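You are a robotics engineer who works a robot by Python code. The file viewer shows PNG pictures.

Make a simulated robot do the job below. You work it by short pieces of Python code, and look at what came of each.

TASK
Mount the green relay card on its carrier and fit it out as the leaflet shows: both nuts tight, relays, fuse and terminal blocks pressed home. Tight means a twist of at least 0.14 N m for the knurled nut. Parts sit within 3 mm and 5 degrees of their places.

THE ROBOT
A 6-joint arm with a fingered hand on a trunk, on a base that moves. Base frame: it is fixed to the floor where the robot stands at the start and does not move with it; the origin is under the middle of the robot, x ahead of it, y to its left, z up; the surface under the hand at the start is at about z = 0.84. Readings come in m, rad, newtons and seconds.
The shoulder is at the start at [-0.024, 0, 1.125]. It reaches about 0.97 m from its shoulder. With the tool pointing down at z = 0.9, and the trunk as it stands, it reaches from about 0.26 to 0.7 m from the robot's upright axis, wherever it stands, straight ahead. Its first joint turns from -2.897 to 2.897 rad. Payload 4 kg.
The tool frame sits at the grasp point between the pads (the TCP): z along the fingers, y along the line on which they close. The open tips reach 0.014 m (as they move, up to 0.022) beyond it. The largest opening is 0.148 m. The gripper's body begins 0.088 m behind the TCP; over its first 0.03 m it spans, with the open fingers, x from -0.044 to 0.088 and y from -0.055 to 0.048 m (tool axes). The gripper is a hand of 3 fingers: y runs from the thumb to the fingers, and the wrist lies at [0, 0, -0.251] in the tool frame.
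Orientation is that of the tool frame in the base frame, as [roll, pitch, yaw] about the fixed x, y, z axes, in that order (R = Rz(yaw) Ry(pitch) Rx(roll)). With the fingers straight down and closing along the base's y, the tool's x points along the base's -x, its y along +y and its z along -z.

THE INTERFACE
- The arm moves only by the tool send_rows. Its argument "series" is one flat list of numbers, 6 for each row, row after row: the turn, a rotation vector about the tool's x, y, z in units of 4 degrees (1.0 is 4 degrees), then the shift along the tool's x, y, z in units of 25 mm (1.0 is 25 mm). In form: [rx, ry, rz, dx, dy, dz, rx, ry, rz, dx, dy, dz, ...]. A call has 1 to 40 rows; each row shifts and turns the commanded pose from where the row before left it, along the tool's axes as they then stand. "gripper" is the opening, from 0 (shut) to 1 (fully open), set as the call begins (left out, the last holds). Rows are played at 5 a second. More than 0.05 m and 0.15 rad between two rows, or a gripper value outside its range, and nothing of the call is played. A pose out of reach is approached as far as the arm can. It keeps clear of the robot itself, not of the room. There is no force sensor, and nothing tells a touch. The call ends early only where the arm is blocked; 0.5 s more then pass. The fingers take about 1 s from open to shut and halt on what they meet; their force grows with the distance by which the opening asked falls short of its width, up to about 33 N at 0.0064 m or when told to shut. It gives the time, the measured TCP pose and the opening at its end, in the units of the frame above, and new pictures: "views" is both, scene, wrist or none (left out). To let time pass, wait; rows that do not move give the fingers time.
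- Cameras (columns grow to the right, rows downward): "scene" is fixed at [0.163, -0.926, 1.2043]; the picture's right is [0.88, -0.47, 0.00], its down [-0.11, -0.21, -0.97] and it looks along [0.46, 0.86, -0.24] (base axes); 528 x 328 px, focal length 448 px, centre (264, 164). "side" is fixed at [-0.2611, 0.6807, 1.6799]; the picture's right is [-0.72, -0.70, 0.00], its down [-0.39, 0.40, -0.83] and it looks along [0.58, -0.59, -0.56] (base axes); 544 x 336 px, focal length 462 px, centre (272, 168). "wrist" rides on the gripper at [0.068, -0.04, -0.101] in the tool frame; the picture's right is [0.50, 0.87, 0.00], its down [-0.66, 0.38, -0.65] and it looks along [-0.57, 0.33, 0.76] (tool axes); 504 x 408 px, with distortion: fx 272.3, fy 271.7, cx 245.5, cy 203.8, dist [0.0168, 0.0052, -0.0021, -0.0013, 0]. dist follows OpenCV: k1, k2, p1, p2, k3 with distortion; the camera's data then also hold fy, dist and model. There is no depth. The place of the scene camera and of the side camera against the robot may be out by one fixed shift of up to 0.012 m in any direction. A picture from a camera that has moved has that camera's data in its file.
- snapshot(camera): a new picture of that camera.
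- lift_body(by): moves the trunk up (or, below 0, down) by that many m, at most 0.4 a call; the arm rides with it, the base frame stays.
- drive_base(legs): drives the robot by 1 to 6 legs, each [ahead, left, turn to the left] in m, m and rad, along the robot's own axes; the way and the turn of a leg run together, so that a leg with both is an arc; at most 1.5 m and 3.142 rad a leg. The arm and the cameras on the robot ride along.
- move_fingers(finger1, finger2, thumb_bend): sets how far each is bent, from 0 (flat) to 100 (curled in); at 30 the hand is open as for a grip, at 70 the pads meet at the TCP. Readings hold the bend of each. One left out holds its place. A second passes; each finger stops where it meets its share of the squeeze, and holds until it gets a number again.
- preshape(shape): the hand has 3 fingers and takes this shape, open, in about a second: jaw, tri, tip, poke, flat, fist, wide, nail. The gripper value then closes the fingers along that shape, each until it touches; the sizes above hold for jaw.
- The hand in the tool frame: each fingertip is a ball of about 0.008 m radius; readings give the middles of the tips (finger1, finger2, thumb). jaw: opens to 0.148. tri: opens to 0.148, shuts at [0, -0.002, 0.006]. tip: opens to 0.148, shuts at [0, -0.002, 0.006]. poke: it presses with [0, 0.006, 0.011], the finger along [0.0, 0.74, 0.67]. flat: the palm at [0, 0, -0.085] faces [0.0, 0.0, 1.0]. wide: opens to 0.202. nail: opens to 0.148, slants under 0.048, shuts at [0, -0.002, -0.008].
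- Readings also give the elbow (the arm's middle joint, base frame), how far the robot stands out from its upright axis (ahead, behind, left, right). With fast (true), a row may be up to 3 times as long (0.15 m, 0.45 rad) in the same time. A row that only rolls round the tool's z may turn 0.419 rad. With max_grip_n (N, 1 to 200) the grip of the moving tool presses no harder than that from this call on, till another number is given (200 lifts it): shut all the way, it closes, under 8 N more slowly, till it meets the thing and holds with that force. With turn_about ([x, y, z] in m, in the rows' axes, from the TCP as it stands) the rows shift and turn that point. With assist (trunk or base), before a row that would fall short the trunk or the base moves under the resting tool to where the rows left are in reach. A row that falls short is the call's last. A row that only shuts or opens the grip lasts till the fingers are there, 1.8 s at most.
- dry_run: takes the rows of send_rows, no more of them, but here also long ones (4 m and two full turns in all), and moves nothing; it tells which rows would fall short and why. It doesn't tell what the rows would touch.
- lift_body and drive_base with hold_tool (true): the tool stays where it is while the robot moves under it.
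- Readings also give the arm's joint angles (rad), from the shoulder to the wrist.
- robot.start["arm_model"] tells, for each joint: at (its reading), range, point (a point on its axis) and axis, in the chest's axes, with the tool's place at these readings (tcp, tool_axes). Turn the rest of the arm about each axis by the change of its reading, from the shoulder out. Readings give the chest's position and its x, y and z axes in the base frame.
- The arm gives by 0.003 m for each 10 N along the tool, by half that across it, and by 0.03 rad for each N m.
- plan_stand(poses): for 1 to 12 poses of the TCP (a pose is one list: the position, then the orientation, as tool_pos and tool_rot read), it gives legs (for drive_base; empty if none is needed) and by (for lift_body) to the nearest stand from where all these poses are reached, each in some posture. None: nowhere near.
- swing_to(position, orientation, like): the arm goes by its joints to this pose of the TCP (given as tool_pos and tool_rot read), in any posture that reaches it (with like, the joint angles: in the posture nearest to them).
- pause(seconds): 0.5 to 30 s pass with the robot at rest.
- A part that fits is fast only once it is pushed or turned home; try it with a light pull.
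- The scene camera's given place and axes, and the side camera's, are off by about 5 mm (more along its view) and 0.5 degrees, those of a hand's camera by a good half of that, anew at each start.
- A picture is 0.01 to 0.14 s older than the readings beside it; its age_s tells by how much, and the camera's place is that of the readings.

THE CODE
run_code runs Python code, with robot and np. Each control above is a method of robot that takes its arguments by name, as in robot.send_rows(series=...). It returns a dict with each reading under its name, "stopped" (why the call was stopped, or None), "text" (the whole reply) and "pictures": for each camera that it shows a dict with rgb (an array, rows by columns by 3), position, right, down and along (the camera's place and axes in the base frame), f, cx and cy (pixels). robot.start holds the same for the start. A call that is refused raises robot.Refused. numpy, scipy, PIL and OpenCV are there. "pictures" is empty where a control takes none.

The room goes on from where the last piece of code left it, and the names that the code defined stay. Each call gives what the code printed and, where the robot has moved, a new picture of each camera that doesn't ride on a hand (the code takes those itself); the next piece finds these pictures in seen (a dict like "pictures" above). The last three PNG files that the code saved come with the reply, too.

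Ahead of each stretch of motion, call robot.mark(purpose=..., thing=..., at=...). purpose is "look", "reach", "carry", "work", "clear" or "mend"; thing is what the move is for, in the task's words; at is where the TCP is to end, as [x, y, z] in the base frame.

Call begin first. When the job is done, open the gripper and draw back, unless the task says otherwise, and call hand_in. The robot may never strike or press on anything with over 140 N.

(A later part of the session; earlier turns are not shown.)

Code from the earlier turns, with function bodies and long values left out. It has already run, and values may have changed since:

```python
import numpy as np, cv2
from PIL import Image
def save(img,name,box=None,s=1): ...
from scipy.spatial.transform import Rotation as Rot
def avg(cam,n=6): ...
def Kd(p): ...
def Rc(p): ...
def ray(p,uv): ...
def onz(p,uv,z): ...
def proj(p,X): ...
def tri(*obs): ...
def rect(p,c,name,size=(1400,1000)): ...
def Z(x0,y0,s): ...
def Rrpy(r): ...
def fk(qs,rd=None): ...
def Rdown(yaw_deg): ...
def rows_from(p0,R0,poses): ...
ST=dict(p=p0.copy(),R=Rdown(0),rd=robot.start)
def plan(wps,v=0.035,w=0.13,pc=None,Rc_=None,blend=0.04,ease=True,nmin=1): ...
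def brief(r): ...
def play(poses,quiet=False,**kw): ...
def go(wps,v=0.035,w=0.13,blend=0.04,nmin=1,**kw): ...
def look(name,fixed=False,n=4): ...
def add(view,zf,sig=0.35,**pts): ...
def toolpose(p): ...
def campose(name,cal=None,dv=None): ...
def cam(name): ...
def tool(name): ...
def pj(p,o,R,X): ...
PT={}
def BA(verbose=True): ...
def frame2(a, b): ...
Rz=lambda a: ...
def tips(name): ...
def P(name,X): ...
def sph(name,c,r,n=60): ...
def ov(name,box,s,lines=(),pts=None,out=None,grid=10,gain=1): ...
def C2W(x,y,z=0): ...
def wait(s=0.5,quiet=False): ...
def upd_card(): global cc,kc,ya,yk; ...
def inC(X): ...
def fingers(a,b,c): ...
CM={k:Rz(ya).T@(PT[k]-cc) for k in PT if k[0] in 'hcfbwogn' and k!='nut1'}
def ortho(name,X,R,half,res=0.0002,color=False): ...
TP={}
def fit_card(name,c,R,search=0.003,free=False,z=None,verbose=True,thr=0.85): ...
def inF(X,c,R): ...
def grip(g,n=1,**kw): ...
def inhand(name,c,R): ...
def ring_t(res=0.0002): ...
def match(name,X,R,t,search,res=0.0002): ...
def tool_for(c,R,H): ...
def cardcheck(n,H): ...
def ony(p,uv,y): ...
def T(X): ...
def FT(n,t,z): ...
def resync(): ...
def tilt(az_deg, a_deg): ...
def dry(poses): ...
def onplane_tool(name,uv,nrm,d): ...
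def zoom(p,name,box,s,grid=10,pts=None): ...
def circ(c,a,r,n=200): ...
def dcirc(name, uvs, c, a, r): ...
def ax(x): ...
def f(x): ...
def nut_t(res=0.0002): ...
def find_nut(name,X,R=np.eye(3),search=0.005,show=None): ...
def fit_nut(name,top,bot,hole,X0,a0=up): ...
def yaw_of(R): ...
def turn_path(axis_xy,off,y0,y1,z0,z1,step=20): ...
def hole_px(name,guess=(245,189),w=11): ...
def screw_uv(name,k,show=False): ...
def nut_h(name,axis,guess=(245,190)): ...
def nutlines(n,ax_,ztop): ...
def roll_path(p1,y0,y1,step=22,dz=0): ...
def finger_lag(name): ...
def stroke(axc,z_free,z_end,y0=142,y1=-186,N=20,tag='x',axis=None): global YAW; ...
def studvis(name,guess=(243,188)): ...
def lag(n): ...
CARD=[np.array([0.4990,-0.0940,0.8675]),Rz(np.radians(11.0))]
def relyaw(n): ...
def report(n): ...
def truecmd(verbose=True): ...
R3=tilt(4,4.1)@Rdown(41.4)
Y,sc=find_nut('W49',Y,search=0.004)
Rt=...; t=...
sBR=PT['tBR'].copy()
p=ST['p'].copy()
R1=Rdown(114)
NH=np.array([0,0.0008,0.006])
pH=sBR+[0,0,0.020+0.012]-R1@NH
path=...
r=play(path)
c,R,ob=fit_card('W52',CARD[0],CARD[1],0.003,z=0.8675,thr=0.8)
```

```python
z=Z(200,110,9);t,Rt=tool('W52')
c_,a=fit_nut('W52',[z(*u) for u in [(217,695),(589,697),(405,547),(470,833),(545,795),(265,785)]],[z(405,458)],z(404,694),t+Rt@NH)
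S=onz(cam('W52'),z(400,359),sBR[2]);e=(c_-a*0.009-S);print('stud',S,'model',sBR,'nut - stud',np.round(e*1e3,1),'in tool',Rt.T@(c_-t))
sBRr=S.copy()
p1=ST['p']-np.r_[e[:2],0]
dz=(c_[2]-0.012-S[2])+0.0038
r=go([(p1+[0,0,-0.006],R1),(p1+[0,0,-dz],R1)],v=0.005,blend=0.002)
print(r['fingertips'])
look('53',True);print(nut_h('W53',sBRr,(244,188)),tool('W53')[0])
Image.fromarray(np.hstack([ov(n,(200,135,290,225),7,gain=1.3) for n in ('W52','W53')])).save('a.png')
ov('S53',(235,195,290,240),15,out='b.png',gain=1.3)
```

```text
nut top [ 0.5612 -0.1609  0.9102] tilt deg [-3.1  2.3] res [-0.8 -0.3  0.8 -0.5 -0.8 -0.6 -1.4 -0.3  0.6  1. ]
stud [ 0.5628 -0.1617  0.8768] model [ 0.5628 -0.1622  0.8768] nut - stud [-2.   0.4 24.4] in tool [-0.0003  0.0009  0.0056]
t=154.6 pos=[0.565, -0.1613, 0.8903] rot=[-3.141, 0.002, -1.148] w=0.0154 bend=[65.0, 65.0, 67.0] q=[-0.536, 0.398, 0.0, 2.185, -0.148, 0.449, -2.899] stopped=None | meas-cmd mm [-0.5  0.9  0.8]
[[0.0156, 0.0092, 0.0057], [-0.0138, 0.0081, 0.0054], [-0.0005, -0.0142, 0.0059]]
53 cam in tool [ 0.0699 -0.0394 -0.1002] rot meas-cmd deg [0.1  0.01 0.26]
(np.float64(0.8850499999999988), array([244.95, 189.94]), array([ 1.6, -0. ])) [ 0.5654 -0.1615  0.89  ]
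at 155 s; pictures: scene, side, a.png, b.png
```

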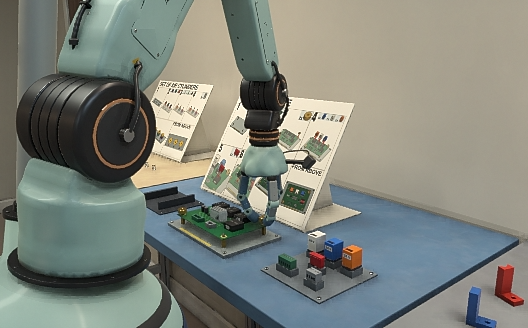

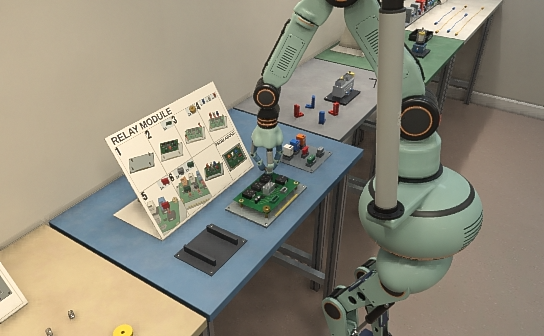

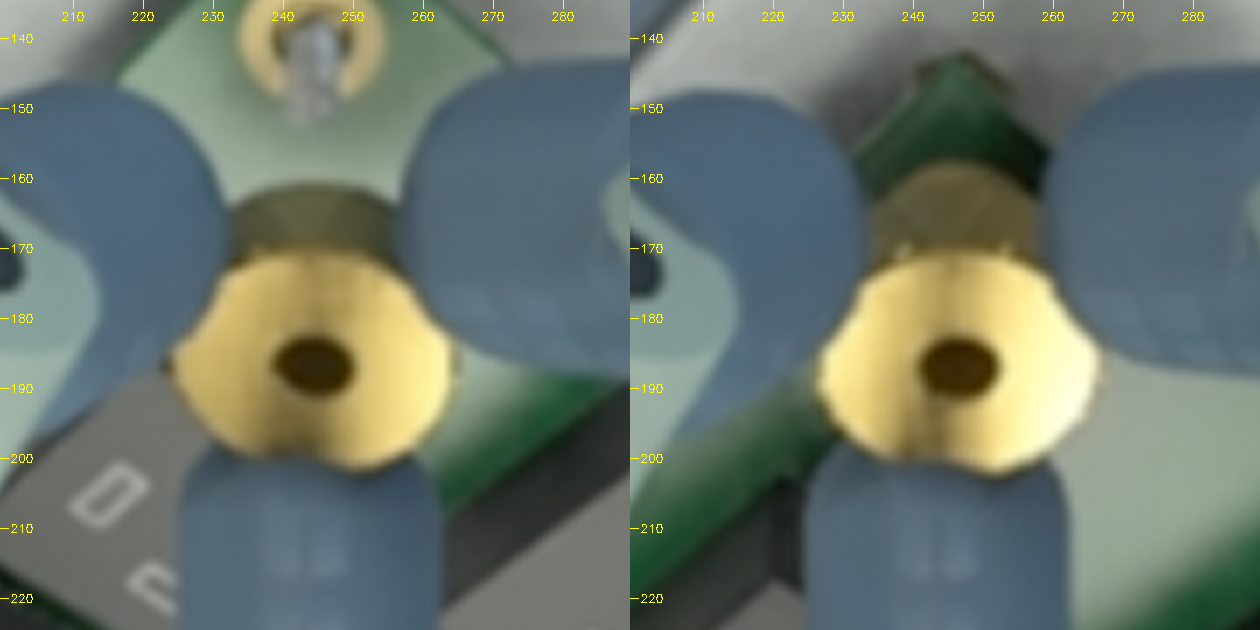

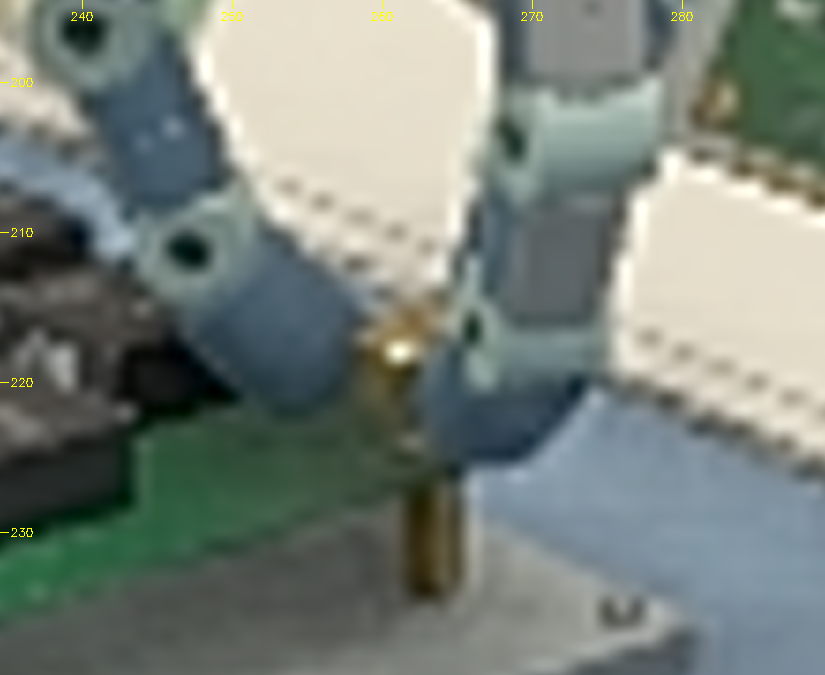

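```python
robot.mark(purpose='work',thing='knurled nut on the back right stud',at=[sBR[0],sBR[1],0.885])
axc=np.array([0.5632,-0.1625]);off=np.array([0.0002,0.0015]);sBRr=np.array([0.5631,-0.1620,sBR[2]])
angs=[7]+list(np.linspace(24,312,16))+[322,326]
path=[]
for a_ in angs:
    R_=Rdown(114-a_);p_=np.r_[axc,0]-R_@np.r_[off,0];p_[2]=np.interp(a_,[0,40,80,110,135,326],[0.8893,0.8891,0.8872,0.8872,0.8884,0.8882]);path.append((p_,R_))
print(dry(path),np.round((path[0][0]-ST['p'])*1e3,1))
r=play(path,max_grip_n=8);YAW=114-326
print(r['fingertips'])
look('54',True,n=6);print(nut_h('W54',sBRr,(244,188)),tool('W54')[0])
c,R,ob=fit_card('W54',CARD[0],CARD[1],0.003,z=0.8675,thr=0.8)
ov('W54',(200,135,290,225),7,gain=1.3,out='a.png')
ov('S54',(235,195,290,240),15,out='b.png',gain=1.3)
```

```text
every row is in reach [-1.   0.3 -0.3]
t=158.8 pos=[0.5644, -0.1604, 0.8896] rot=[3.138, 0.001, -0.56] w=0.0169 bend=[66.0, 66.0, 66.0] q=[-0.539, 0.401, 0.0, 2.185, -0.152, 0.45, 2.803] stopped=None | meas-cmd mm [0.6 0.7 1.4]
[[0.0137, 0.009, 0.0053], [-0.0136, 0.0089, 0.0051], [-0.0006, -0.0143, 0.0056]]
54 cam in tool [ 0.068  -0.0386 -0.1006] rot meas-cmd deg [-0.04  0.21 -0.17]
(np.float64(0.8837499999999989), array([245.65, 187.75]), array([ 0.3, -0. ])) [ 0.5642 -0.1606  0.8892]
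W54 card [ 0.4994 -0.0937  0.8684] rpy [-0.    0.   10.74] sd [0.2 0.2 0.2 1.  1.  3. ] ['hFR', 'oB'] rms 0.03
at 159 s; pictures: scene, side, a.png, b.png
```

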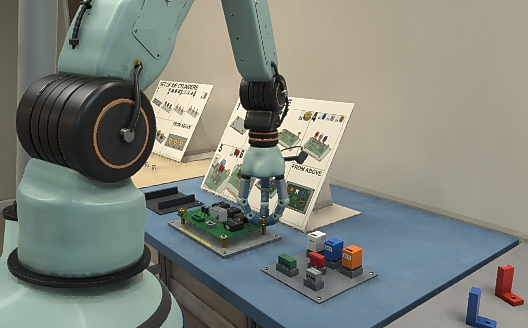

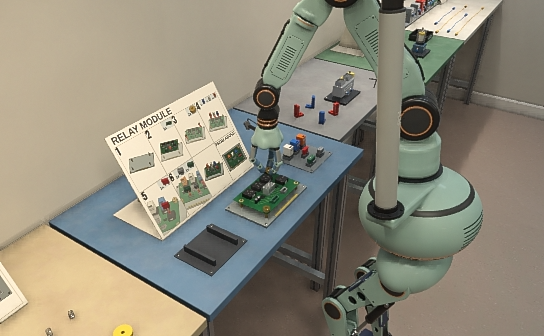

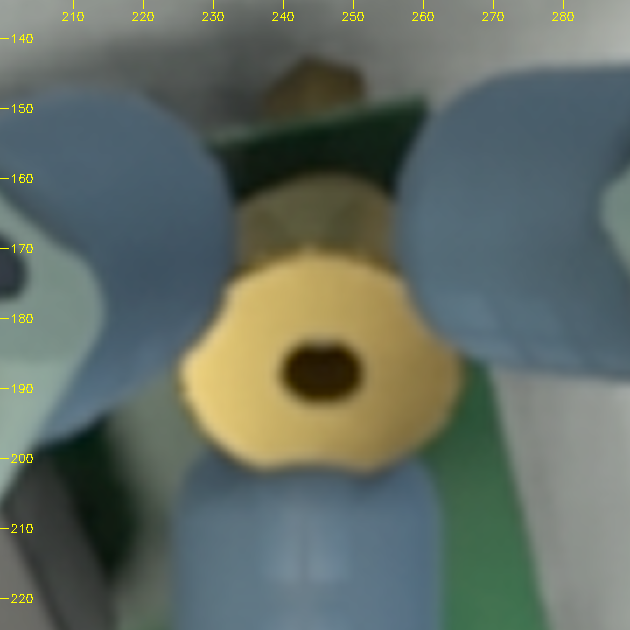

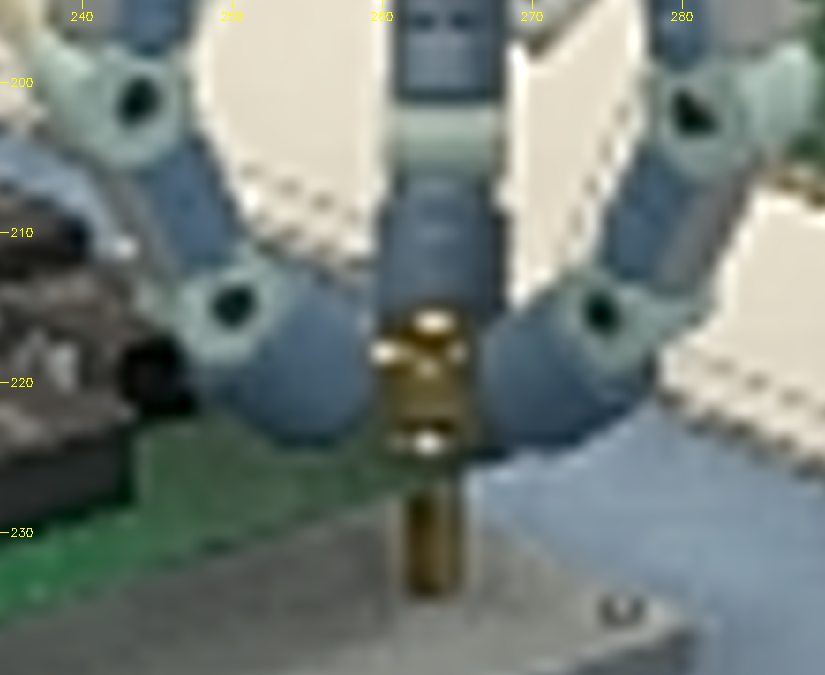

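```python
r=go([(ST['p']+[0,0,0.0035],None)],v=0.004)
look('55',True,n=6);print(nut_h('W55',sBRr,(245,186)),tool('W55')[0])
for n in ('W54','W55'):
    c_,R_,ob=fit_card(n,CARD[0],CARD[1],0.003,z=0.8675,thr=0.75,verbose=False);print(n,{k:np.round(v,2) for k,v in ob.items()},hole_px(n,(245,187)))
Image.fromarray(np.hstack([ov(n,(200,135,290,225),7,gain=1.3) for n in ('W54','W55')])).save('a.png')
```

```text
t=159.4 pos=[0.564, -0.16, 0.8896] rot=[3.136, 0.001, -0.558] w=0.0164 bend=[66.0, 65.0, 66.0] q=[-0.538, 0.398, 0.0, 2.183, -0.15, 0.456, 2.798] stopped=None | meas-cmd mm [ 0.2  1.1 -2.1]
55 cam in tool [ 0.0692 -0.0378 -0.1015] rot meas-cmd deg [-0.03  0.29  0.04]
(np.float64(0.883049999999999), array([245.41, 186.07]), array([ 0.1, -0. ])) [ 0.5643 -0.1608  0.89  ]
W54 {'hFR': array([276.3 , 274.82]), 'bL': array([175.38, 234.49]), 'oB': array([ 36.02, 243.09])} [245.6483 187.7635]
W55 {'hFR': array([275.84, 273.07]), 'oB': array([ 37.75, 241.16])} [245.3983 186.0848]
at 159 s; pictures: scene, side, a.png
```

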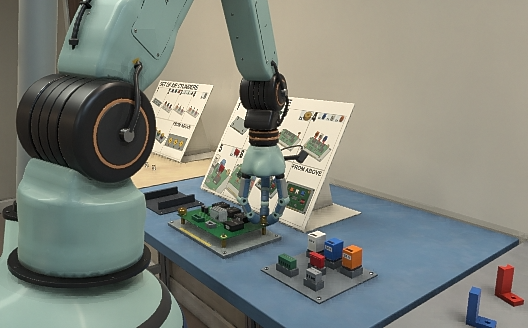

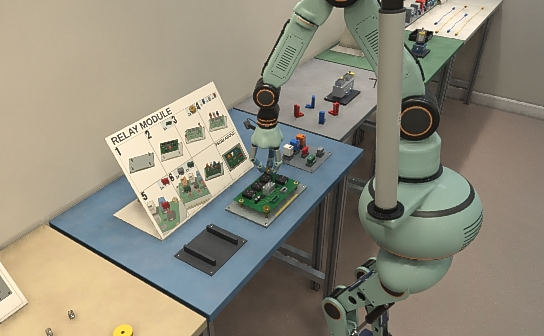

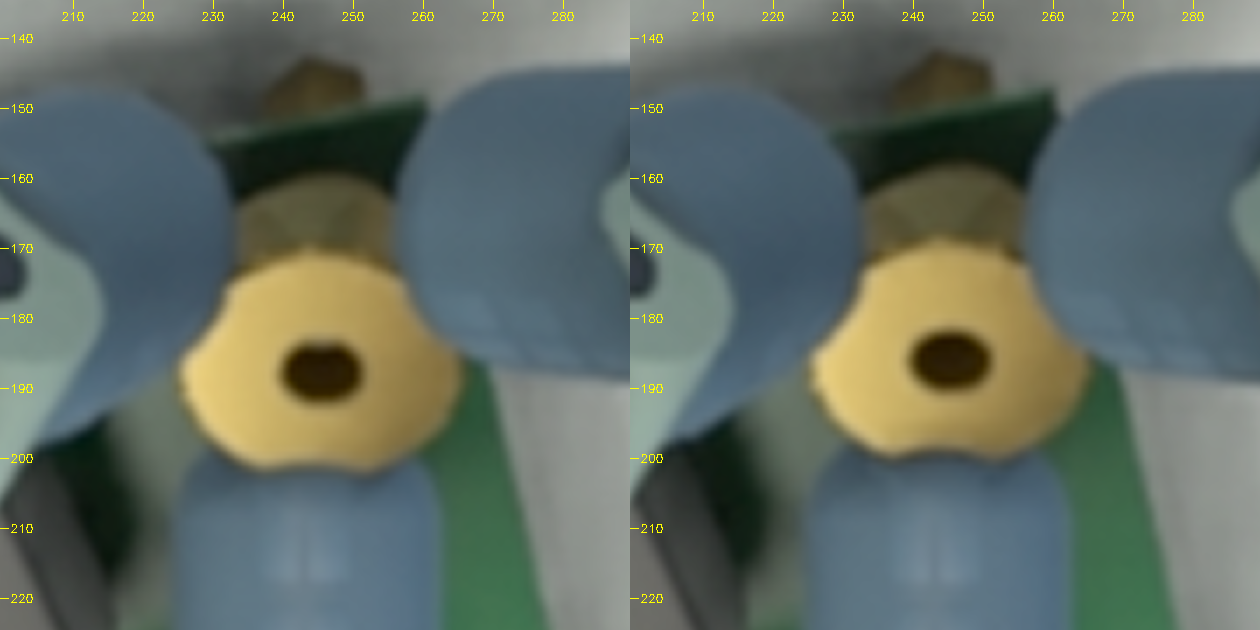

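```python
axc=np.array([0.5631,-0.1622])
def unwind_lift(y0,y1,z_to,ztop=0.900):
    z0=ST['p'][2];out=[]
    for i,f_ in enumerate((0.4,0.8,1.0)): out.append((np.r_[axc,z0+(ztop-z0)*f_],Rdown(y0+(3,11,19)[i])))
    rest=y1-y0-19-6;n=int(np.ceil(rest/23))
    for i in range(n): out.append((np.r_[axc,ztop],Rdown(y0+19+rest*(i+1)/n)))
    out+=[(np.r_[axc,ztop+(z_to-ztop)*f_],Rdown(y1)) for f_ in (0.3,0.8,1.0)]
    return out
def strokeB(z,tag,y0=114,y1=-212,N=8,dz=-0.0003):
    global YAW
    grip(0.165)
    play(unwind_lift(YAW,y0,z));YAW=y0
    look(tag+'a');print(' free',nut_h('W'+tag+'a',sBRr,(244,186)))
    grip(0.0,max_grip_n=N)
    path=roll_path(np.r_[axc,z],y0,y1+3,step=20,dz=dz)+[(np.r_[axc,z+dz],Rdown(y1))]
    r=play(path);YAW=y1;print(' tips',r['fingertips'])
    look(tag+'b',True,n=6);print(' end',nut_h('W'+tag+'b',sBRr,(244,186)),tool('W'+tag+'b')[0],'stud vis',studvis('W'+tag+'b',hole_px('W'+tag+'b',(244,186))),lag('W'+tag+'b'))
    Image.fromarray(np.hstack([ov('W'+tag+k,(200,135,290,225),6,gain=1.3) for k in 'ab'])).save('a.png')
strokeB(0.8885,'56')
```

```text
t=160.4 pos=[0.5646, -0.1605, 0.8922] rot=[3.14, 0.001, -0.556] w=0.0242 bend=[64.0, 63.0, 63.0] q=[-0.538, 0.393, 0.0, 2.183, -0.148, 0.461, 2.796] stopped=None 
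 tips [[0.0173, 0.0103, 0.0056], [-0.0163, 0.0097, 0.006], [0.0003, -0.0187, 0.0062]] | meas-cmd mm [0.8 0.6 0.5]
t=164.7 pos=[0.5634, -0.1624, 0.8898] rot=[3.14, -0.002, -1.148] w=0.0251 bend=[63.0, 63.0, 63.0] q=[-0.539, 0.398, 0.0, 2.19, -0.157, 0.447, -2.885] stopped=None | meas-cmd mm [ 0.3 -0.2  1.3]
56a cam in tool [ 0.0686 -0.0403 -0.1003] rot meas-cmd deg [0.   0.01 0.1 ]
 free (np.float64(0.8838499999999989), array([243.34, 186.85]), array([0.4, 0. ]))
t=165.8 pos=[0.5626, -0.1614, 0.8887] rot=[3.14, 0.0, -1.15] w=0.0174 bend=[66.0, 66.0, 65.0] q=[-0.539, 0.4, 0.0, 2.19, -0.159, 0.443, -2.882] stopped=None 
 tips [[0.0133, 0.0076, 0.0054], [-0.0131, 0.0084, 0.0066], [0.0, -0.0151, 0.0052]] | meas-cmd mm [-0.5  0.8  0.2]
t=170.1 pos=[0.5623, -0.1628, 0.8891] rot=[3.139, 0.003, -0.559] w=0.0173 bend=[66.0, 66.0, 65.0] q=[-0.538, 0.4, 0.0, 2.189, -0.15, 0.45, 2.798] stopped=None | meas-cmd mm [-0.8 -0.6  0.9]
 tips [[0.0134, 0.0082, 0.005], [-0.0131, 0.0084, 0.0066], [0.0001, -0.0163, 0.0056]]
56b cam in tool [ 0.0686 -0.039  -0.1013] rot meas-cmd deg [-0.13  0.27  0.1 ]
 end (np.float64(0.883049999999999), array([242.51, 184.57]), array([-0.6, -0. ])) [ 0.5625 -0.1625  0.889 ] stud vis 2.41 [1.5, -2.7, 0.4]
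at 170 s; pictures: scene, side, a.png
```

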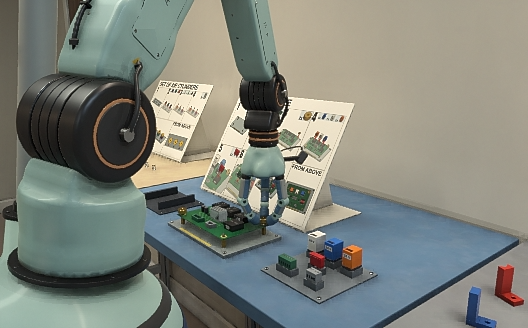

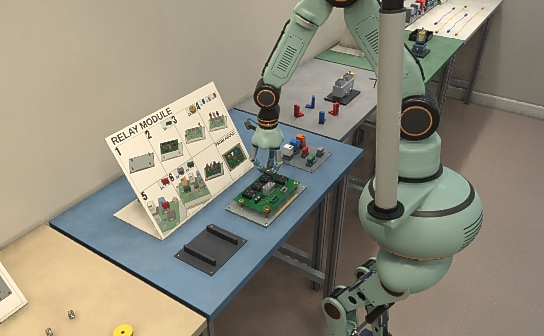

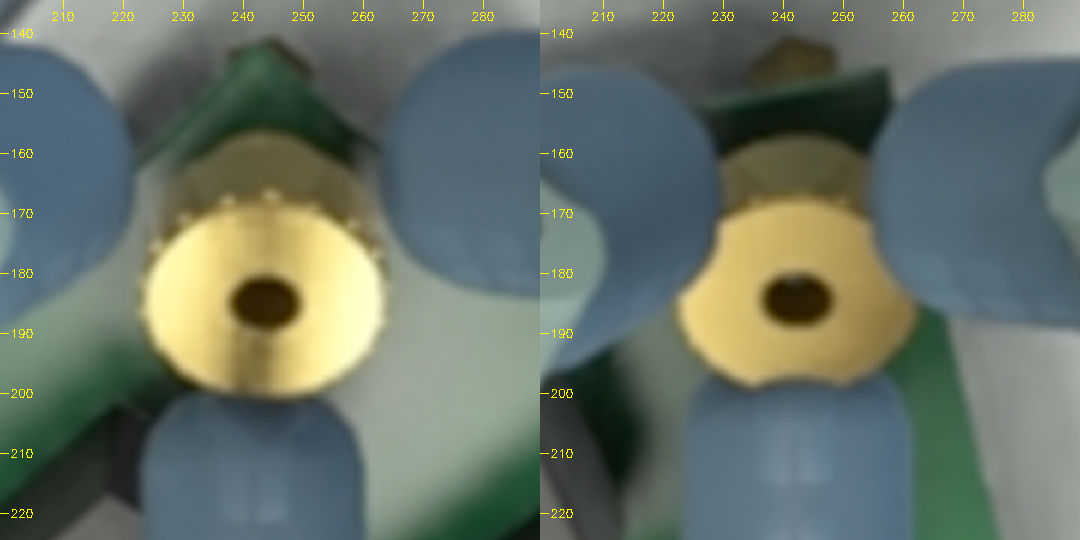

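```python
strokeB(0.8879,'57')
```

```text
t=171.1 pos=[0.5631, -0.1622, 0.8889] rot=[3.139, 0.003, -0.557] w=0.0239 bend=[64.0, 63.0, 63.0] q=[-0.538, 0.398, 0.0, 2.189, -0.15, 0.452, 2.796] stopped=None 
 tips [[0.0166, 0.0107, 0.0055], [-0.0187, 0.0097, 0.0059], [0.0006, -0.0187, 0.0055]] | meas-cmd mm [0.  0.  0.7]
t=175.4 pos=[0.5638, -0.1621, 0.8888] rot=[-3.141, 0.0, -1.154] w=0.0241 bend=[64.0, 63.0, 63.0] q=[-0.538, 0.398, 0.0, 2.19, -0.155, 0.447, -2.885] stopped=None | meas-cmd mm [0.7 0.1 0.9]
57a cam in tool [ 0.0678 -0.0384 -0.1004] rot meas-cmd deg [ 0.01  0.13 -0.01]
 free (np.float64(0.8836999999999989), array([243.31, 186.92]), array([ 0.1, -0. ]))
t=176.5 pos=[0.5637, -0.1621, 0.8886] rot=[-3.141, 0.0, -1.154] w=0.0171 bend=[66.0, 66.0, 65.0] q=[-0.538, 0.398, 0.0, 2.19, -0.155, 0.445, -2.883] stopped=None 
 tips [[0.0144, 0.0085, 0.0068], [-0.0139, 0.0074, 0.0059], [-0.0005, -0.0153, 0.0049]] | meas-cmd mm [0.6 0.1 0.7]
t=180.7 pos=[0.5628, -0.1621, 0.8885] rot=[3.14, -0.002, -0.559] w=0.0168 bend=[66.0, 66.0, 66.0] q=[-0.538, 0.4, 0.0, 2.19, -0.157, 0.445, 2.805] stopped=None | meas-cmd mm [-0.3  0.1  0.9]
 tips [[0.0129, 0.008, 0.0053], [-0.0137, 0.0074, 0.006], [-0.0005, -0.0153, 0.0049]]
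57b cam in tool [ 0.0694 -0.0401 -0.1011] rot meas-cmd deg [-0.07  0.11  0.  ]
 end (np.float64(0.8819999999999991), array([242.8 , 185.56]), array([0.3, 0. ])) [ 0.5635 -0.162   0.8885] stud vis 3.33 [1.8, 1.6, -1.9]
at 181 s; pictures: scene, side, a.png
```

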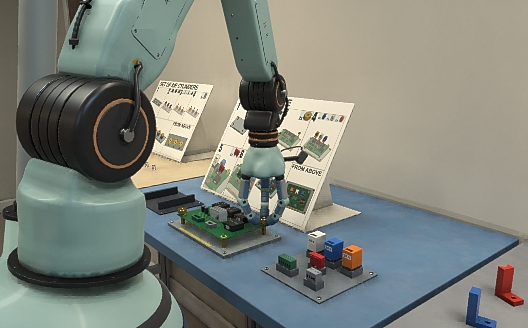

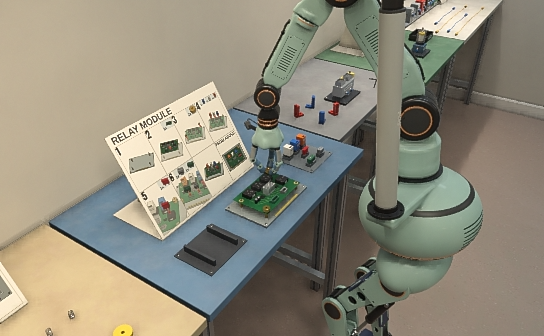

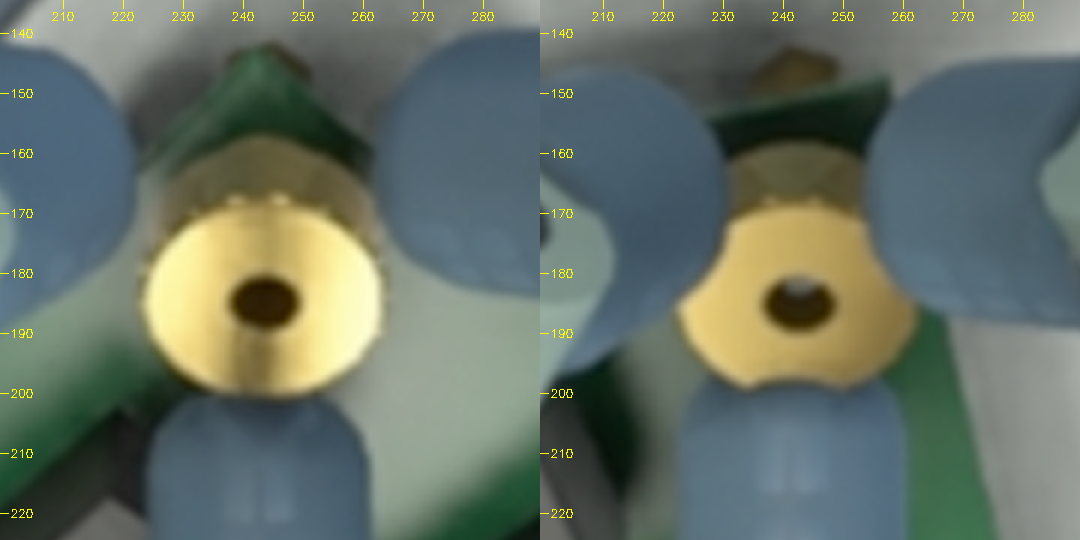

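```python
strokeB(0.8874,'58')
Image.fromarray(np.hstack([ov(n,(228,172,256,200),11,gain=1.3,grid=5) for n in ('W57b','W58b','W37b','W44')])).save('b.png')
```

```text
t=181.8 pos=[0.5628, -0.1621, 0.8885] rot=[3.141, 0.001, -0.555] w=0.0239 bend=[64.0, 64.0, 63.0] q=[-0.538, 0.4, 0.0, 2.19, -0.157, 0.445, 2.803] stopped=None 
 tips [[0.0162, 0.0104, 0.0066], [-0.0167, 0.0104, 0.0064], [-0.0004, -0.0189, 0.006]] | meas-cmd mm [-0.3  0.1  0.9]
t=186.1 pos=[0.5658, -0.1613, 0.8886] rot=[3.14, 0.002, -1.151] w=0.0248 bend=[64.0, 64.0, 63.0] q=[-0.538, 0.401, 0.0, 2.187, -0.152, 0.447, -2.892] stopped=None | meas-cmd mm [2.7 0.9 1.2]
58a cam in tool [ 0.0674 -0.0372 -0.1007] rot meas-cmd deg [0.1  0.14 0.13]
 free (np.float64(0.8838499999999989), array([244.11, 188.11]), array([1.8, 0. ]))
t=187.2 pos=[0.5634, -0.1619, 0.8884] rot=[3.14, 0.002, -1.152] w=0.0167 bend=[66.0, 66.0, 65.0] q=[-0.538, 0.401, 0.0, 2.189, -0.152, 0.445, -2.89] stopped=None 
 tips [[0.0139, 0.0075, 0.0062], [-0.0151, 0.0071, 0.0056], [0.0003, -0.0156, 0.0055]] | meas-cmd mm [0.3 0.3 1. ]
t=191.4 pos=[0.5633, -0.1616, 0.8883] rot=[3.141, 0.001, -0.557] w=0.0165 bend=[66.0, 66.0, 66.0] q=[-0.539, 0.401, 0.0, 2.189, -0.155, 0.447, 2.803] stopped=None | meas-cmd mm [0.2 0.6 1.2]
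 tips [[0.0139, 0.0075, 0.0062], [-0.0137, 0.0078, 0.0056], [0.0007, -0.0141, 0.0045]]
58b cam in tool [ 0.0689 -0.0379 -0.0999] rot meas-cmd deg [-0.09  0.15  0.12]
 end (np.float64(0.8818499999999991), array([244.16, 185.54]), array([-0.9, -0. ])) [ 0.5632 -0.1619  0.8879] stud vis 6.1 [-1.7, 0.3, 2.8]
at 191 s; pictures: scene, side, a.png, b.png
```

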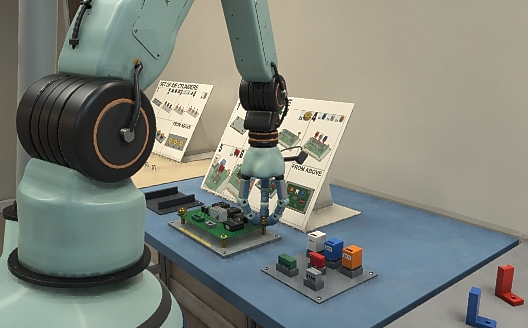

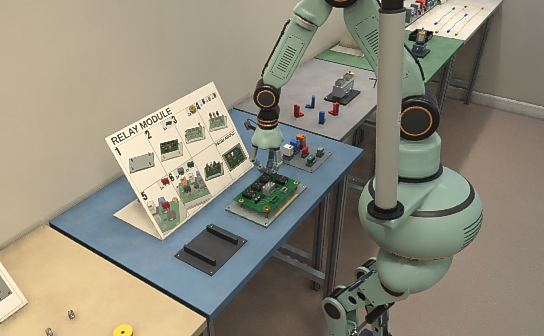

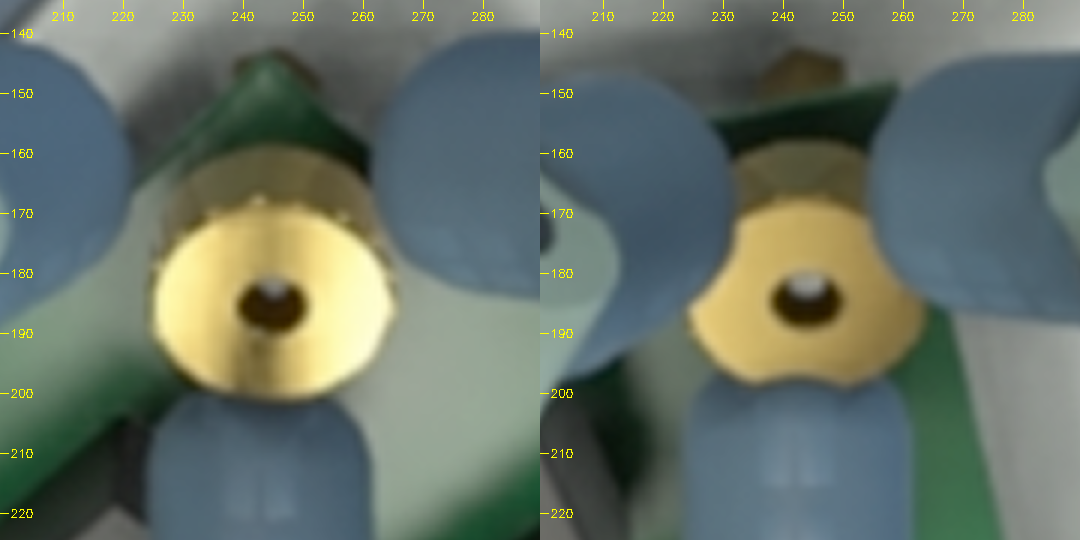

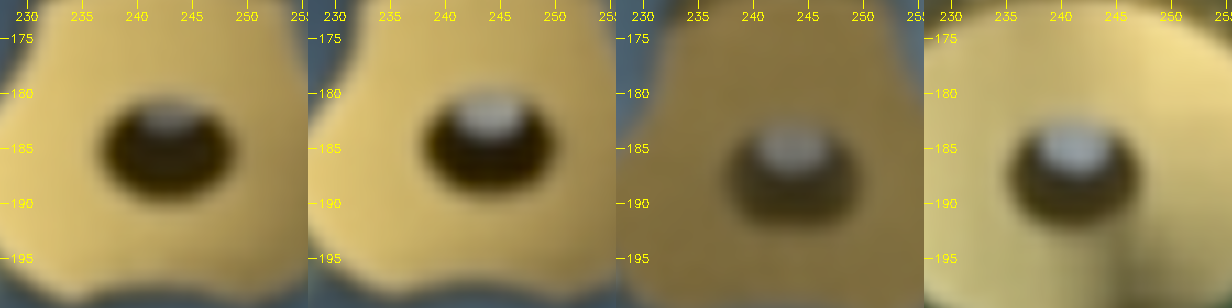

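```python
strokeB(0.8868,'59',y1=-61,dz=-0.0002)
report('W59b')
Image.fromarray(np.hstack([ov(n,(228,172,256,200),11,gain=1.3,grid=5) for n in ('W59a','W59b','W40','W44')])).save('b.png')
```

```text
t=192.4 pos=[0.5641, -0.1607, 0.8901] rot=[3.141, 0.001, -0.557] w=0.0242 bend=[64.0, 63.0, 63.0] q=[-0.539, 0.4, 0.0, 2.189, -0.155, 0.45, 2.805] stopped=None 
 tips [[0.0171, 0.0105, 0.0061], [-0.0168, 0.01, 0.0065], [-0.0001, -0.0185, 0.0048]] | meas-cmd mm [1.  1.5 3. ]
t=196.8 pos=[0.5633, -0.1627, 0.8886] rot=[3.138, 0.003, -1.154] w=0.0253 bend=[64.0, 63.0, 63.0] q=[-0.536, 0.4, 0.0, 2.189, -0.15, 0.45, -2.89] stopped=None | meas-cmd mm [ 0.2 -0.5  1.8]
59a cam in tool [ 0.0695 -0.0392 -0.1012] rot meas-cmd deg [-0.02  0.3  -0.19]
 free (np.float64(0.8810999999999992), array([242.8 , 184.59]), array([-1.2,  0. ]))
t=198.1 pos=[0.5628, -0.1628, 0.8883] rot=[3.138, 0.003, -1.155] w=0.017 bend=[66.0, 66.0, 65.0] q=[-0.536, 0.4, 0.0, 2.19, -0.15, 0.449, -2.889] stopped=None 
 tips [[0.0129, 0.0091, 0.0063], [-0.0142, 0.0079, 0.0062], [0.0004, -0.0164, 0.0049]] | meas-cmd mm [-0.3 -0.6  1.5]
t=200.8 pos=[0.5625, -0.1618, 0.8892] rot=[-3.14, -0.001, 2.076] w=0.018 bend=[66.0, 66.0, 65.0] q=[-0.538, 0.401, 0.0, 2.189, -0.148, 0.447, 0.162] stopped=None | meas-cmd mm [-0.6  0.4  2.6]
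 tips [[0.0132, 0.0071, 0.0045], [-0.0142, 0.0061, 0.0059], [0.0004, -0.0164, 0.0049]]
59b cam in tool [ 0.0666 -0.0379 -0.0998] rot meas-cmd deg [-0.03  0.1  -0.1 ]
 end (np.float64(0.8806499999999993), array([239.99, 183.38]), array([2.4, 0.1])) [ 0.5632 -0.1617  0.8885] stud vis 10.58 [-1.7, 6.8, 1.4]
Traceback (most recent call last):
  File "code66", line 8, in report
    rd=V[n]['rd'];print(n,'yaw',YAW,'wrist lag (cam)',relyaw(n),'read',round((yaw_of(tool(n)[1])-YAW+180)%360-180,2),'finger lag',lag(n),'tip z',[t_[2] for t_ in rd['fingertips']],'r',[round(float(np.hypot(*t_[:2])),4) for t_ in rd['fingertips']])
                                                      ~~~~~~^^^
  File "code66", line 4, in relyaw
    c_,R_,ob=fit_card(n,CARD[0],CARD[1],0.003,z=0.8675,thr=0.8,verbose=False)
             ~~~~~~~~^^^^^^^^^^^^^^^^^^^^^^^^^^^^^^^^^^^^^^^^^^^^^^^^^^^^^^^^
  File "code19", line 41, in fit_card
    s=least_squares(f,np.zeros(6),x_scale=.001,loss='soft_l1');c,R=un(s.x)
  File "code19", line 38, in f
    a,b=un(x);r=((P(name,a+M@b.T)-U)/0.25).ravel()
                           ~^~~~
ValueError: matmul: Input operand 1 has a mismatch in its core dimension 0, with gufunc signature (n?,k),(k,m?)->(n?,m?) (size 3 is different from 0)
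at 201 s; pictures: scene, side, a.png
```

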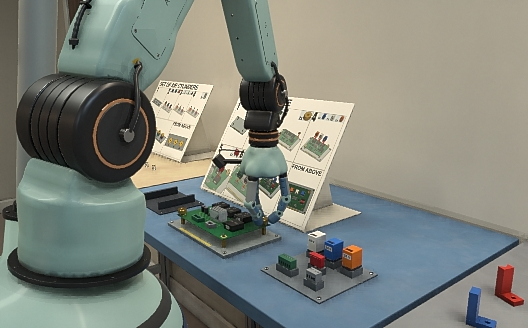

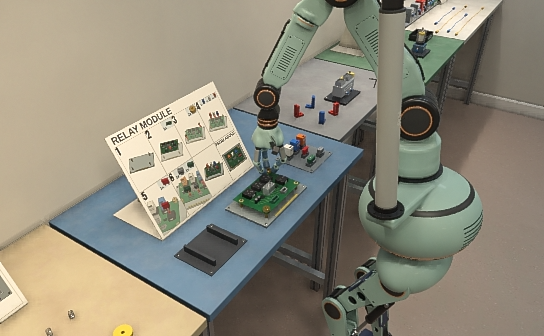

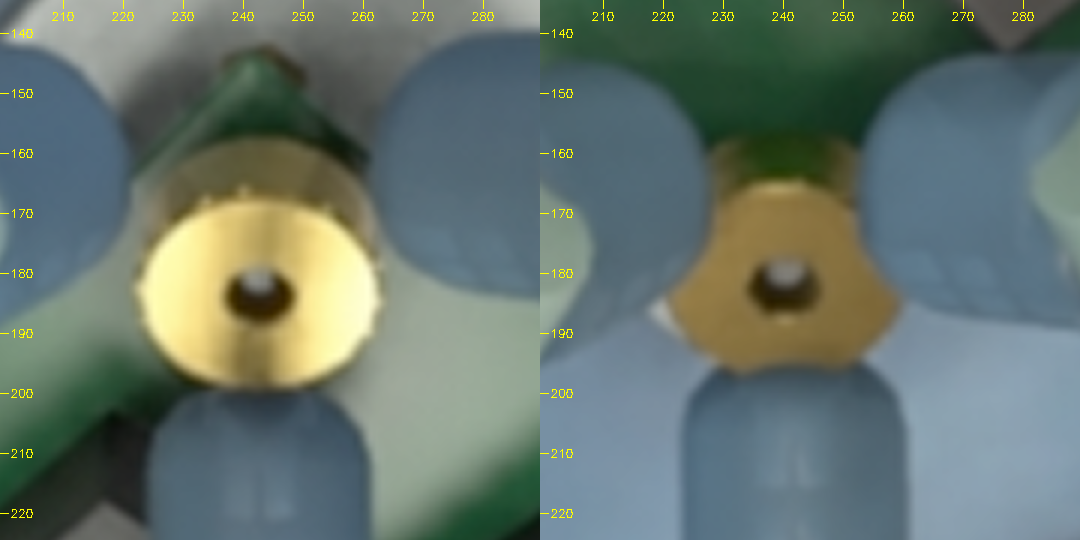

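```python
truecmd()
def relyaw(n):
    try: c_,R_,ob=fit_card(n,CARD[0],CARD[1],0.003,z=0.8675,thr=0.8,verbose=False)
    except Exception: return None
    Rt=tool(n)[1];y=yaw_of(R_.T@Rt)+11.0
    return round(float((y-YAW+180)%360-180),2),len(ob)
report('W59b')
Image.fromarray(np.hstack([ov(n,(228,172,256,200),11,gain=1.3,grid=5) for n in ('W59a','W59b','W40','W44')])).save('b.png')
ov('W59b',(0,0,504,408),2,pts=P('W59b',[CARD[0]+CARD[1]@CM[k] for k in CM]+[PT[k] for k in PT if k[0] in 'sptWBG']),out='a.png',grid=20)
```

```text
true cmd [ 0.5637 -0.1619  0.8879] diff mm [0.6 0.3 1.3] rot diff deg [-0.03  0.02  0.06] res 0.00044056298754169276
W59b yaw -61 wrist lag (cam) None read -0.05 finger lag [-1.7, 6.8, 1.4] tip z [0.0045, 0.0059, 0.0049] r [0.015, 0.0155, 0.0164]
at 201 s; pictures: scene, side, b.png, a.png
```

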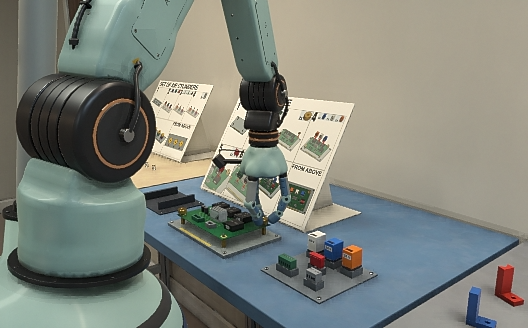

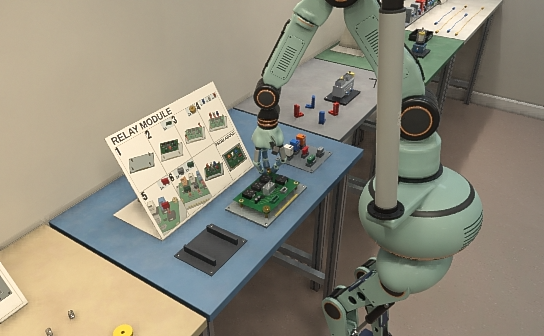

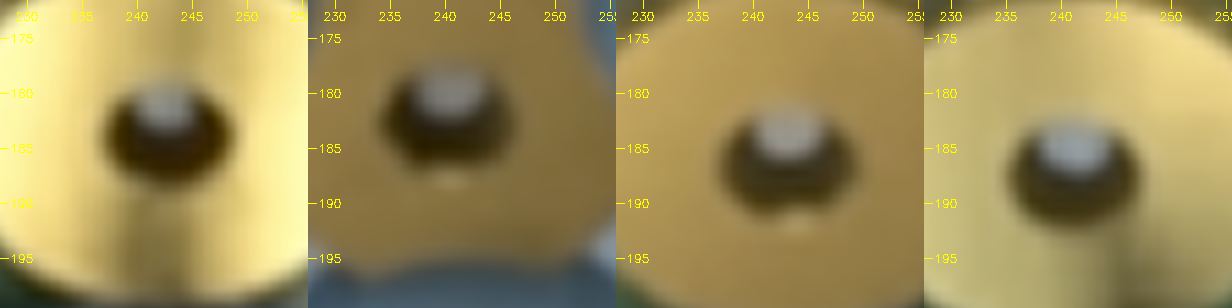

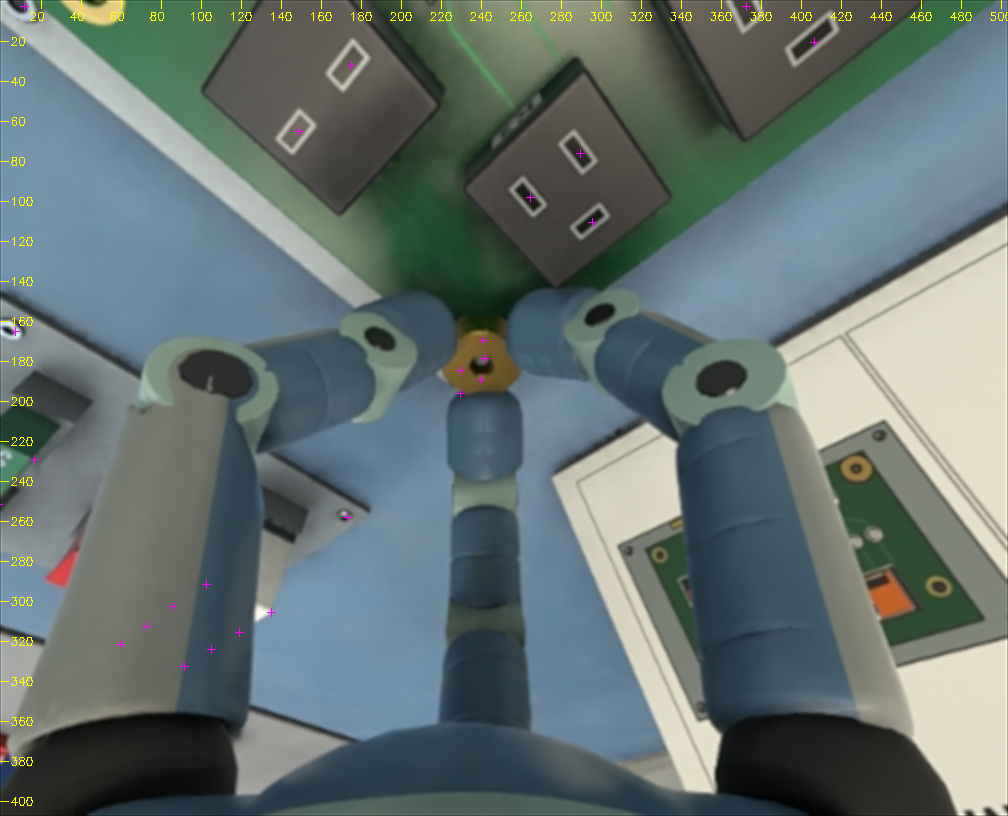

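```python
for val in (0.004,0.006,0.014,0.0014):
    print(val,robot.dry_run(series=[0,0,0,0,0,-val]*40)['text'].split(': ')[-1])
def match(name,X,R,t,search,res=0.0002):
    h=(t.shape[0]//2)*res
    o=ortho(name,X,R,h+search,res,True)
    o=np.float32(o[...,0]-0.5*o[...,2]) if t.max()<2 else o.mean(2)
    best=(None,0)
    for sg in (0,2.0,3.2):
        oo=cv2.GaussianBlur(o,(0,0),sg) if sg else o
        m=cv2.matchTemplate(oo,t,cv2.TM_CCOEFF_NORMED)
        j,i=np.unravel_index(np.argmax(m),m.shape);sc=m[j,i];n=m.shape[0]//2
        if i in(0,2*n) or j in (0,2*n) or sc<=best[1]: continue
        sp=lambda a,b,c:(a-c)/(2*(a-2*b+c))
        dx=i-n+sp(*m[j,i-1:i+2]);dy=j-n+sp(*m[j-1:j+2,i])
        best=P(name,X+res*(dx*R[:,0]+dy*R[:,1]))[0],sc
    return best
for k in ('bR','bL','bB','fR','fL'):
    print(k,match('W59b',CARD[0]+CARD[1]@CM[k],CARD[1],TP[k],0.003))
for n in ('W59b',): 
    ims=[np.uint8(np.clip(ortho(n,CARD[0]+CARD[1]@np.array([0,-0.05,0.0145]),CARD[1],0.05,0.0001,True),0,255))]
Image.fromarray(ims[0]).save('a.png')
```

```text
0.004 [[0.563, -0.147, 0.887], [0.576, -0.171, 0.886], [0.549, -0.17, 0.887]]
0.006 [[0.563, -0.147, 0.887], [0.576, -0.171, 0.886], [0.549, -0.17, 0.887]]
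0.014 [[0.563, -0.147, 0.899], [0.576, -0.171, 0.898], [0.549, -0.17, 0.899]]
0.0014 [[0.563, -0.147, 0.883], [0.576, -0.171, 0.882], [0.549, -0.17, 0.883]]
bR (array([263.5504,  98.1194]), np.float32(0.9154578))
bL (array([288.6585,  75.6412]), np.float32(0.88625914))
bB (array([294.4272, 110.2309]), np.float32(0.88623756))
fR (array([147.2584,  65.5295]), np.float32(0.84772044))
fL (array([173.3652,  32.1951]), np.float32(0.83140695))
at 201 s; pictures: scene, side, a.png
```

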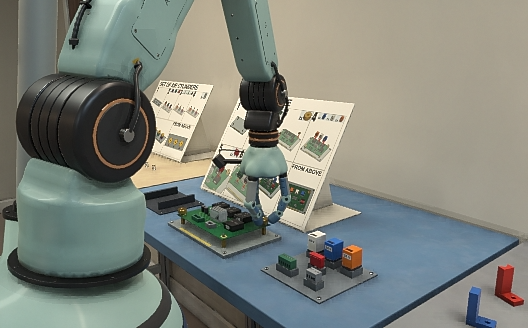

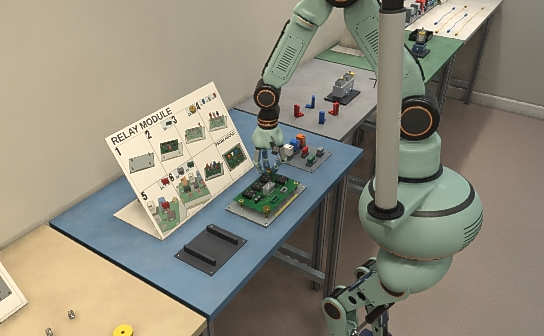

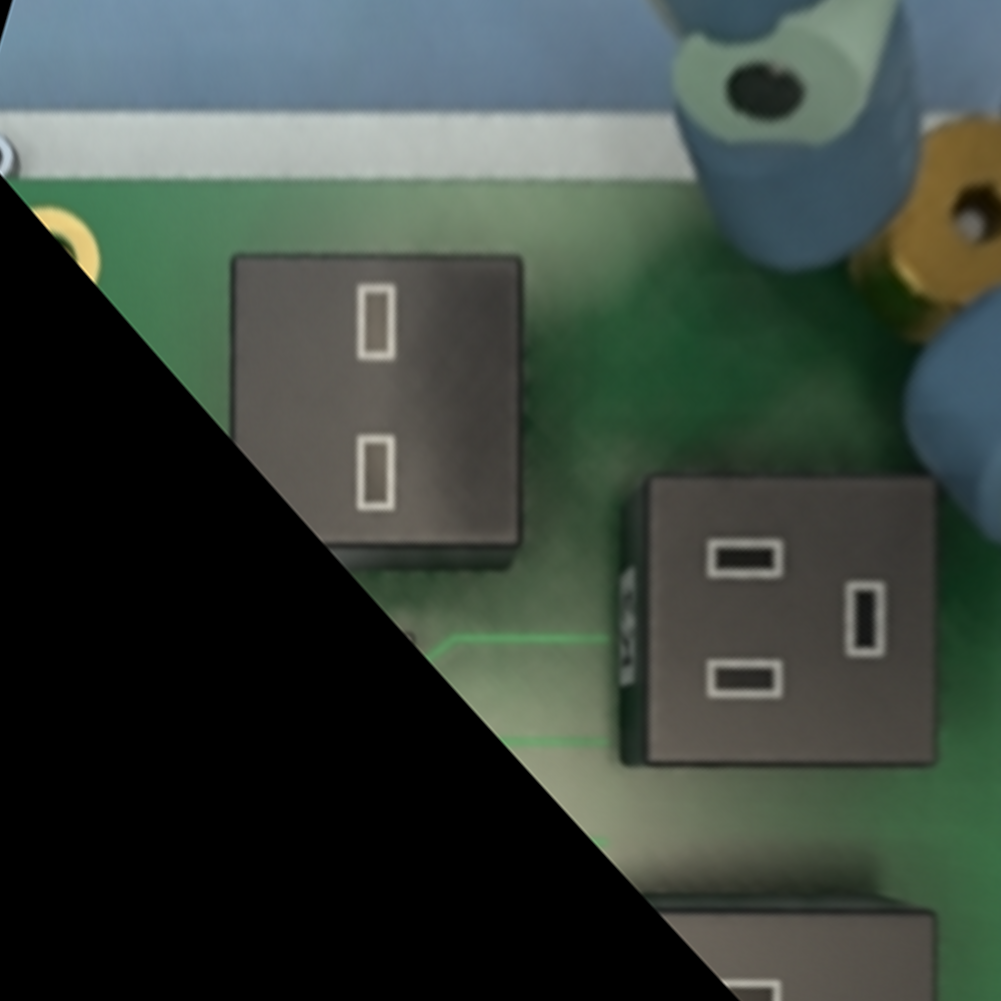

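```python
def rows_q(p0,R0,poses):
    out=[];p,R=np.array(p0,float),R0
    for p1,R1 in poses:
        rv=np.round(Rot.from_matrix(R.T@R1).as_rotvec(),3);d=np.round(R.T@(np.array(p1)-p),4)
        out+=list(rv/np.radians(4))+list(d/0.025)
        p=p+R@d;R=R@Rot.from_rotvec(rv).as_matrix()
    return [float(x) for x in out],p,R
def rows_from(p0,R0,poses): return rows_q(p0,R0,poses)[0]
def play(poses,quiet=False,**kw):
    for i in range(0,len(poses),40):
        ser,p_,R_=rows_q(ST['p'],ST['R'],poses[i:i+40])
        r=robot.send_rows(series=ser,**kw)
        ST['p'],ST['R']=p_,R_; ST['rd']=r
        if r['stopped'] or 'out of reach' in r['text']: print('STOPPED',r['text']); truecmd(); break
    if not quiet: print(brief(r),'| meas-cmd mm',np.round((np.array(r['tool_pos'])-ST['p'])*1e3,1))
    return r
robot.mark(purpose='work',thing='knurled nut on the back right stud (tighten)',at=[sBR[0],sBR[1],0.884])
axc=np.array([0.5632,-0.1619])
grip(0.16)
go([(np.r_[axc,0.8838],Rdown(YAW))],v=0.003)
grip(0.0,max_grip_n=20)
look('60');report('W60');names=['W60']
for i in range(2):
    YAW-=14;r=play([(ST['p'],Rdown(YAW+7)),(ST['p'],Rdown(YAW))],quiet=True)
    look('61_%d'%i);report('W61_%d'%i);names.append('W61_%d'%i)
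Image.fromarray(np.hstack([ov(n,(195,130,295,240),4.5,gain=1.3) for n in names])).save('a.png')
```

```text
t=201.6 pos=[0.564, -0.1613, 0.8885] rot=[-3.14, -0.002, 2.078] w=0.0215 bend=[65.0, 65.0, 64.0] q=[-0.536, 0.401, 0.0, 2.187, -0.15, 0.447, 0.159] stopped=None 
 tips [[0.0147, 0.0076, 0.0065], [-0.0162, 0.0083, 0.006], [-0.0002, -0.0194, 0.0062]] | meas-cmd mm [0.3 0.6 0.6]
t=202.3 pos=[0.5637, -0.1629, 0.8845] rot=[-3.14, -0.002, 2.078] w=0.0206 bend=[65.0, 65.0, 64.0] q=[-0.534, 0.408, 0.0, 2.19, -0.152, 0.436, 0.159] stopped=None | meas-cmd mm [ 0.5 -1.   0.7]
t=203.2 pos=[0.5639, -0.1634, 0.8841] rot=[-3.14, 0.0, 2.078] w=0.0181 bend=[66.0, 66.0, 65.0] q=[-0.534, 0.408, 0.0, 2.19, -0.157, 0.436, 0.164] stopped=None 
 tips [[0.0151, 0.0078, 0.0049], [-0.0137, 0.0067, 0.0058], [0.0006, -0.0166, 0.0051]] | meas-cmd mm [ 0.7 -1.5  0.3]
60 cam in tool [ 0.0685 -0.0411 -0.1019] rot meas-cmd deg [-0.05  0.04  0.14]
W60 yaw -61 wrist lag (cam) (-0.1, 5) read 0.12 finger lag [-2.7, 3.9, 2.1] tip z [0.0049, 0.0058, 0.0051] r [0.017, 0.0153, 0.0166]
61_0 cam in tool [ 0.0674 -0.0391 -0.1014] rot meas-cmd deg [-0.28 -0.22  0.21]
W61_0 yaw -75 wrist lag (cam) (-0.0, 6) read 0.16 finger lag [-8.0, -13.6, -1.1] tip z [0.0046, 0.0057, 0.0054] r [0.0157, 0.0149, 0.0152]
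61_1 cam in tool [ 0.0676 -0.0402 -0.1014] rot meas-cmd deg [-0.33  0.01  0.22]
W61_1 yaw -89 wrist lag (cam) (0.04, 5) read 0.21 finger lag [8.2, 19.7, -1.1] tip z [0.0035, 0.0057, 0.0054] r [0.0144, 0.0157, 0.0152]
at 205 s; pictures: scene, side, a.png
```

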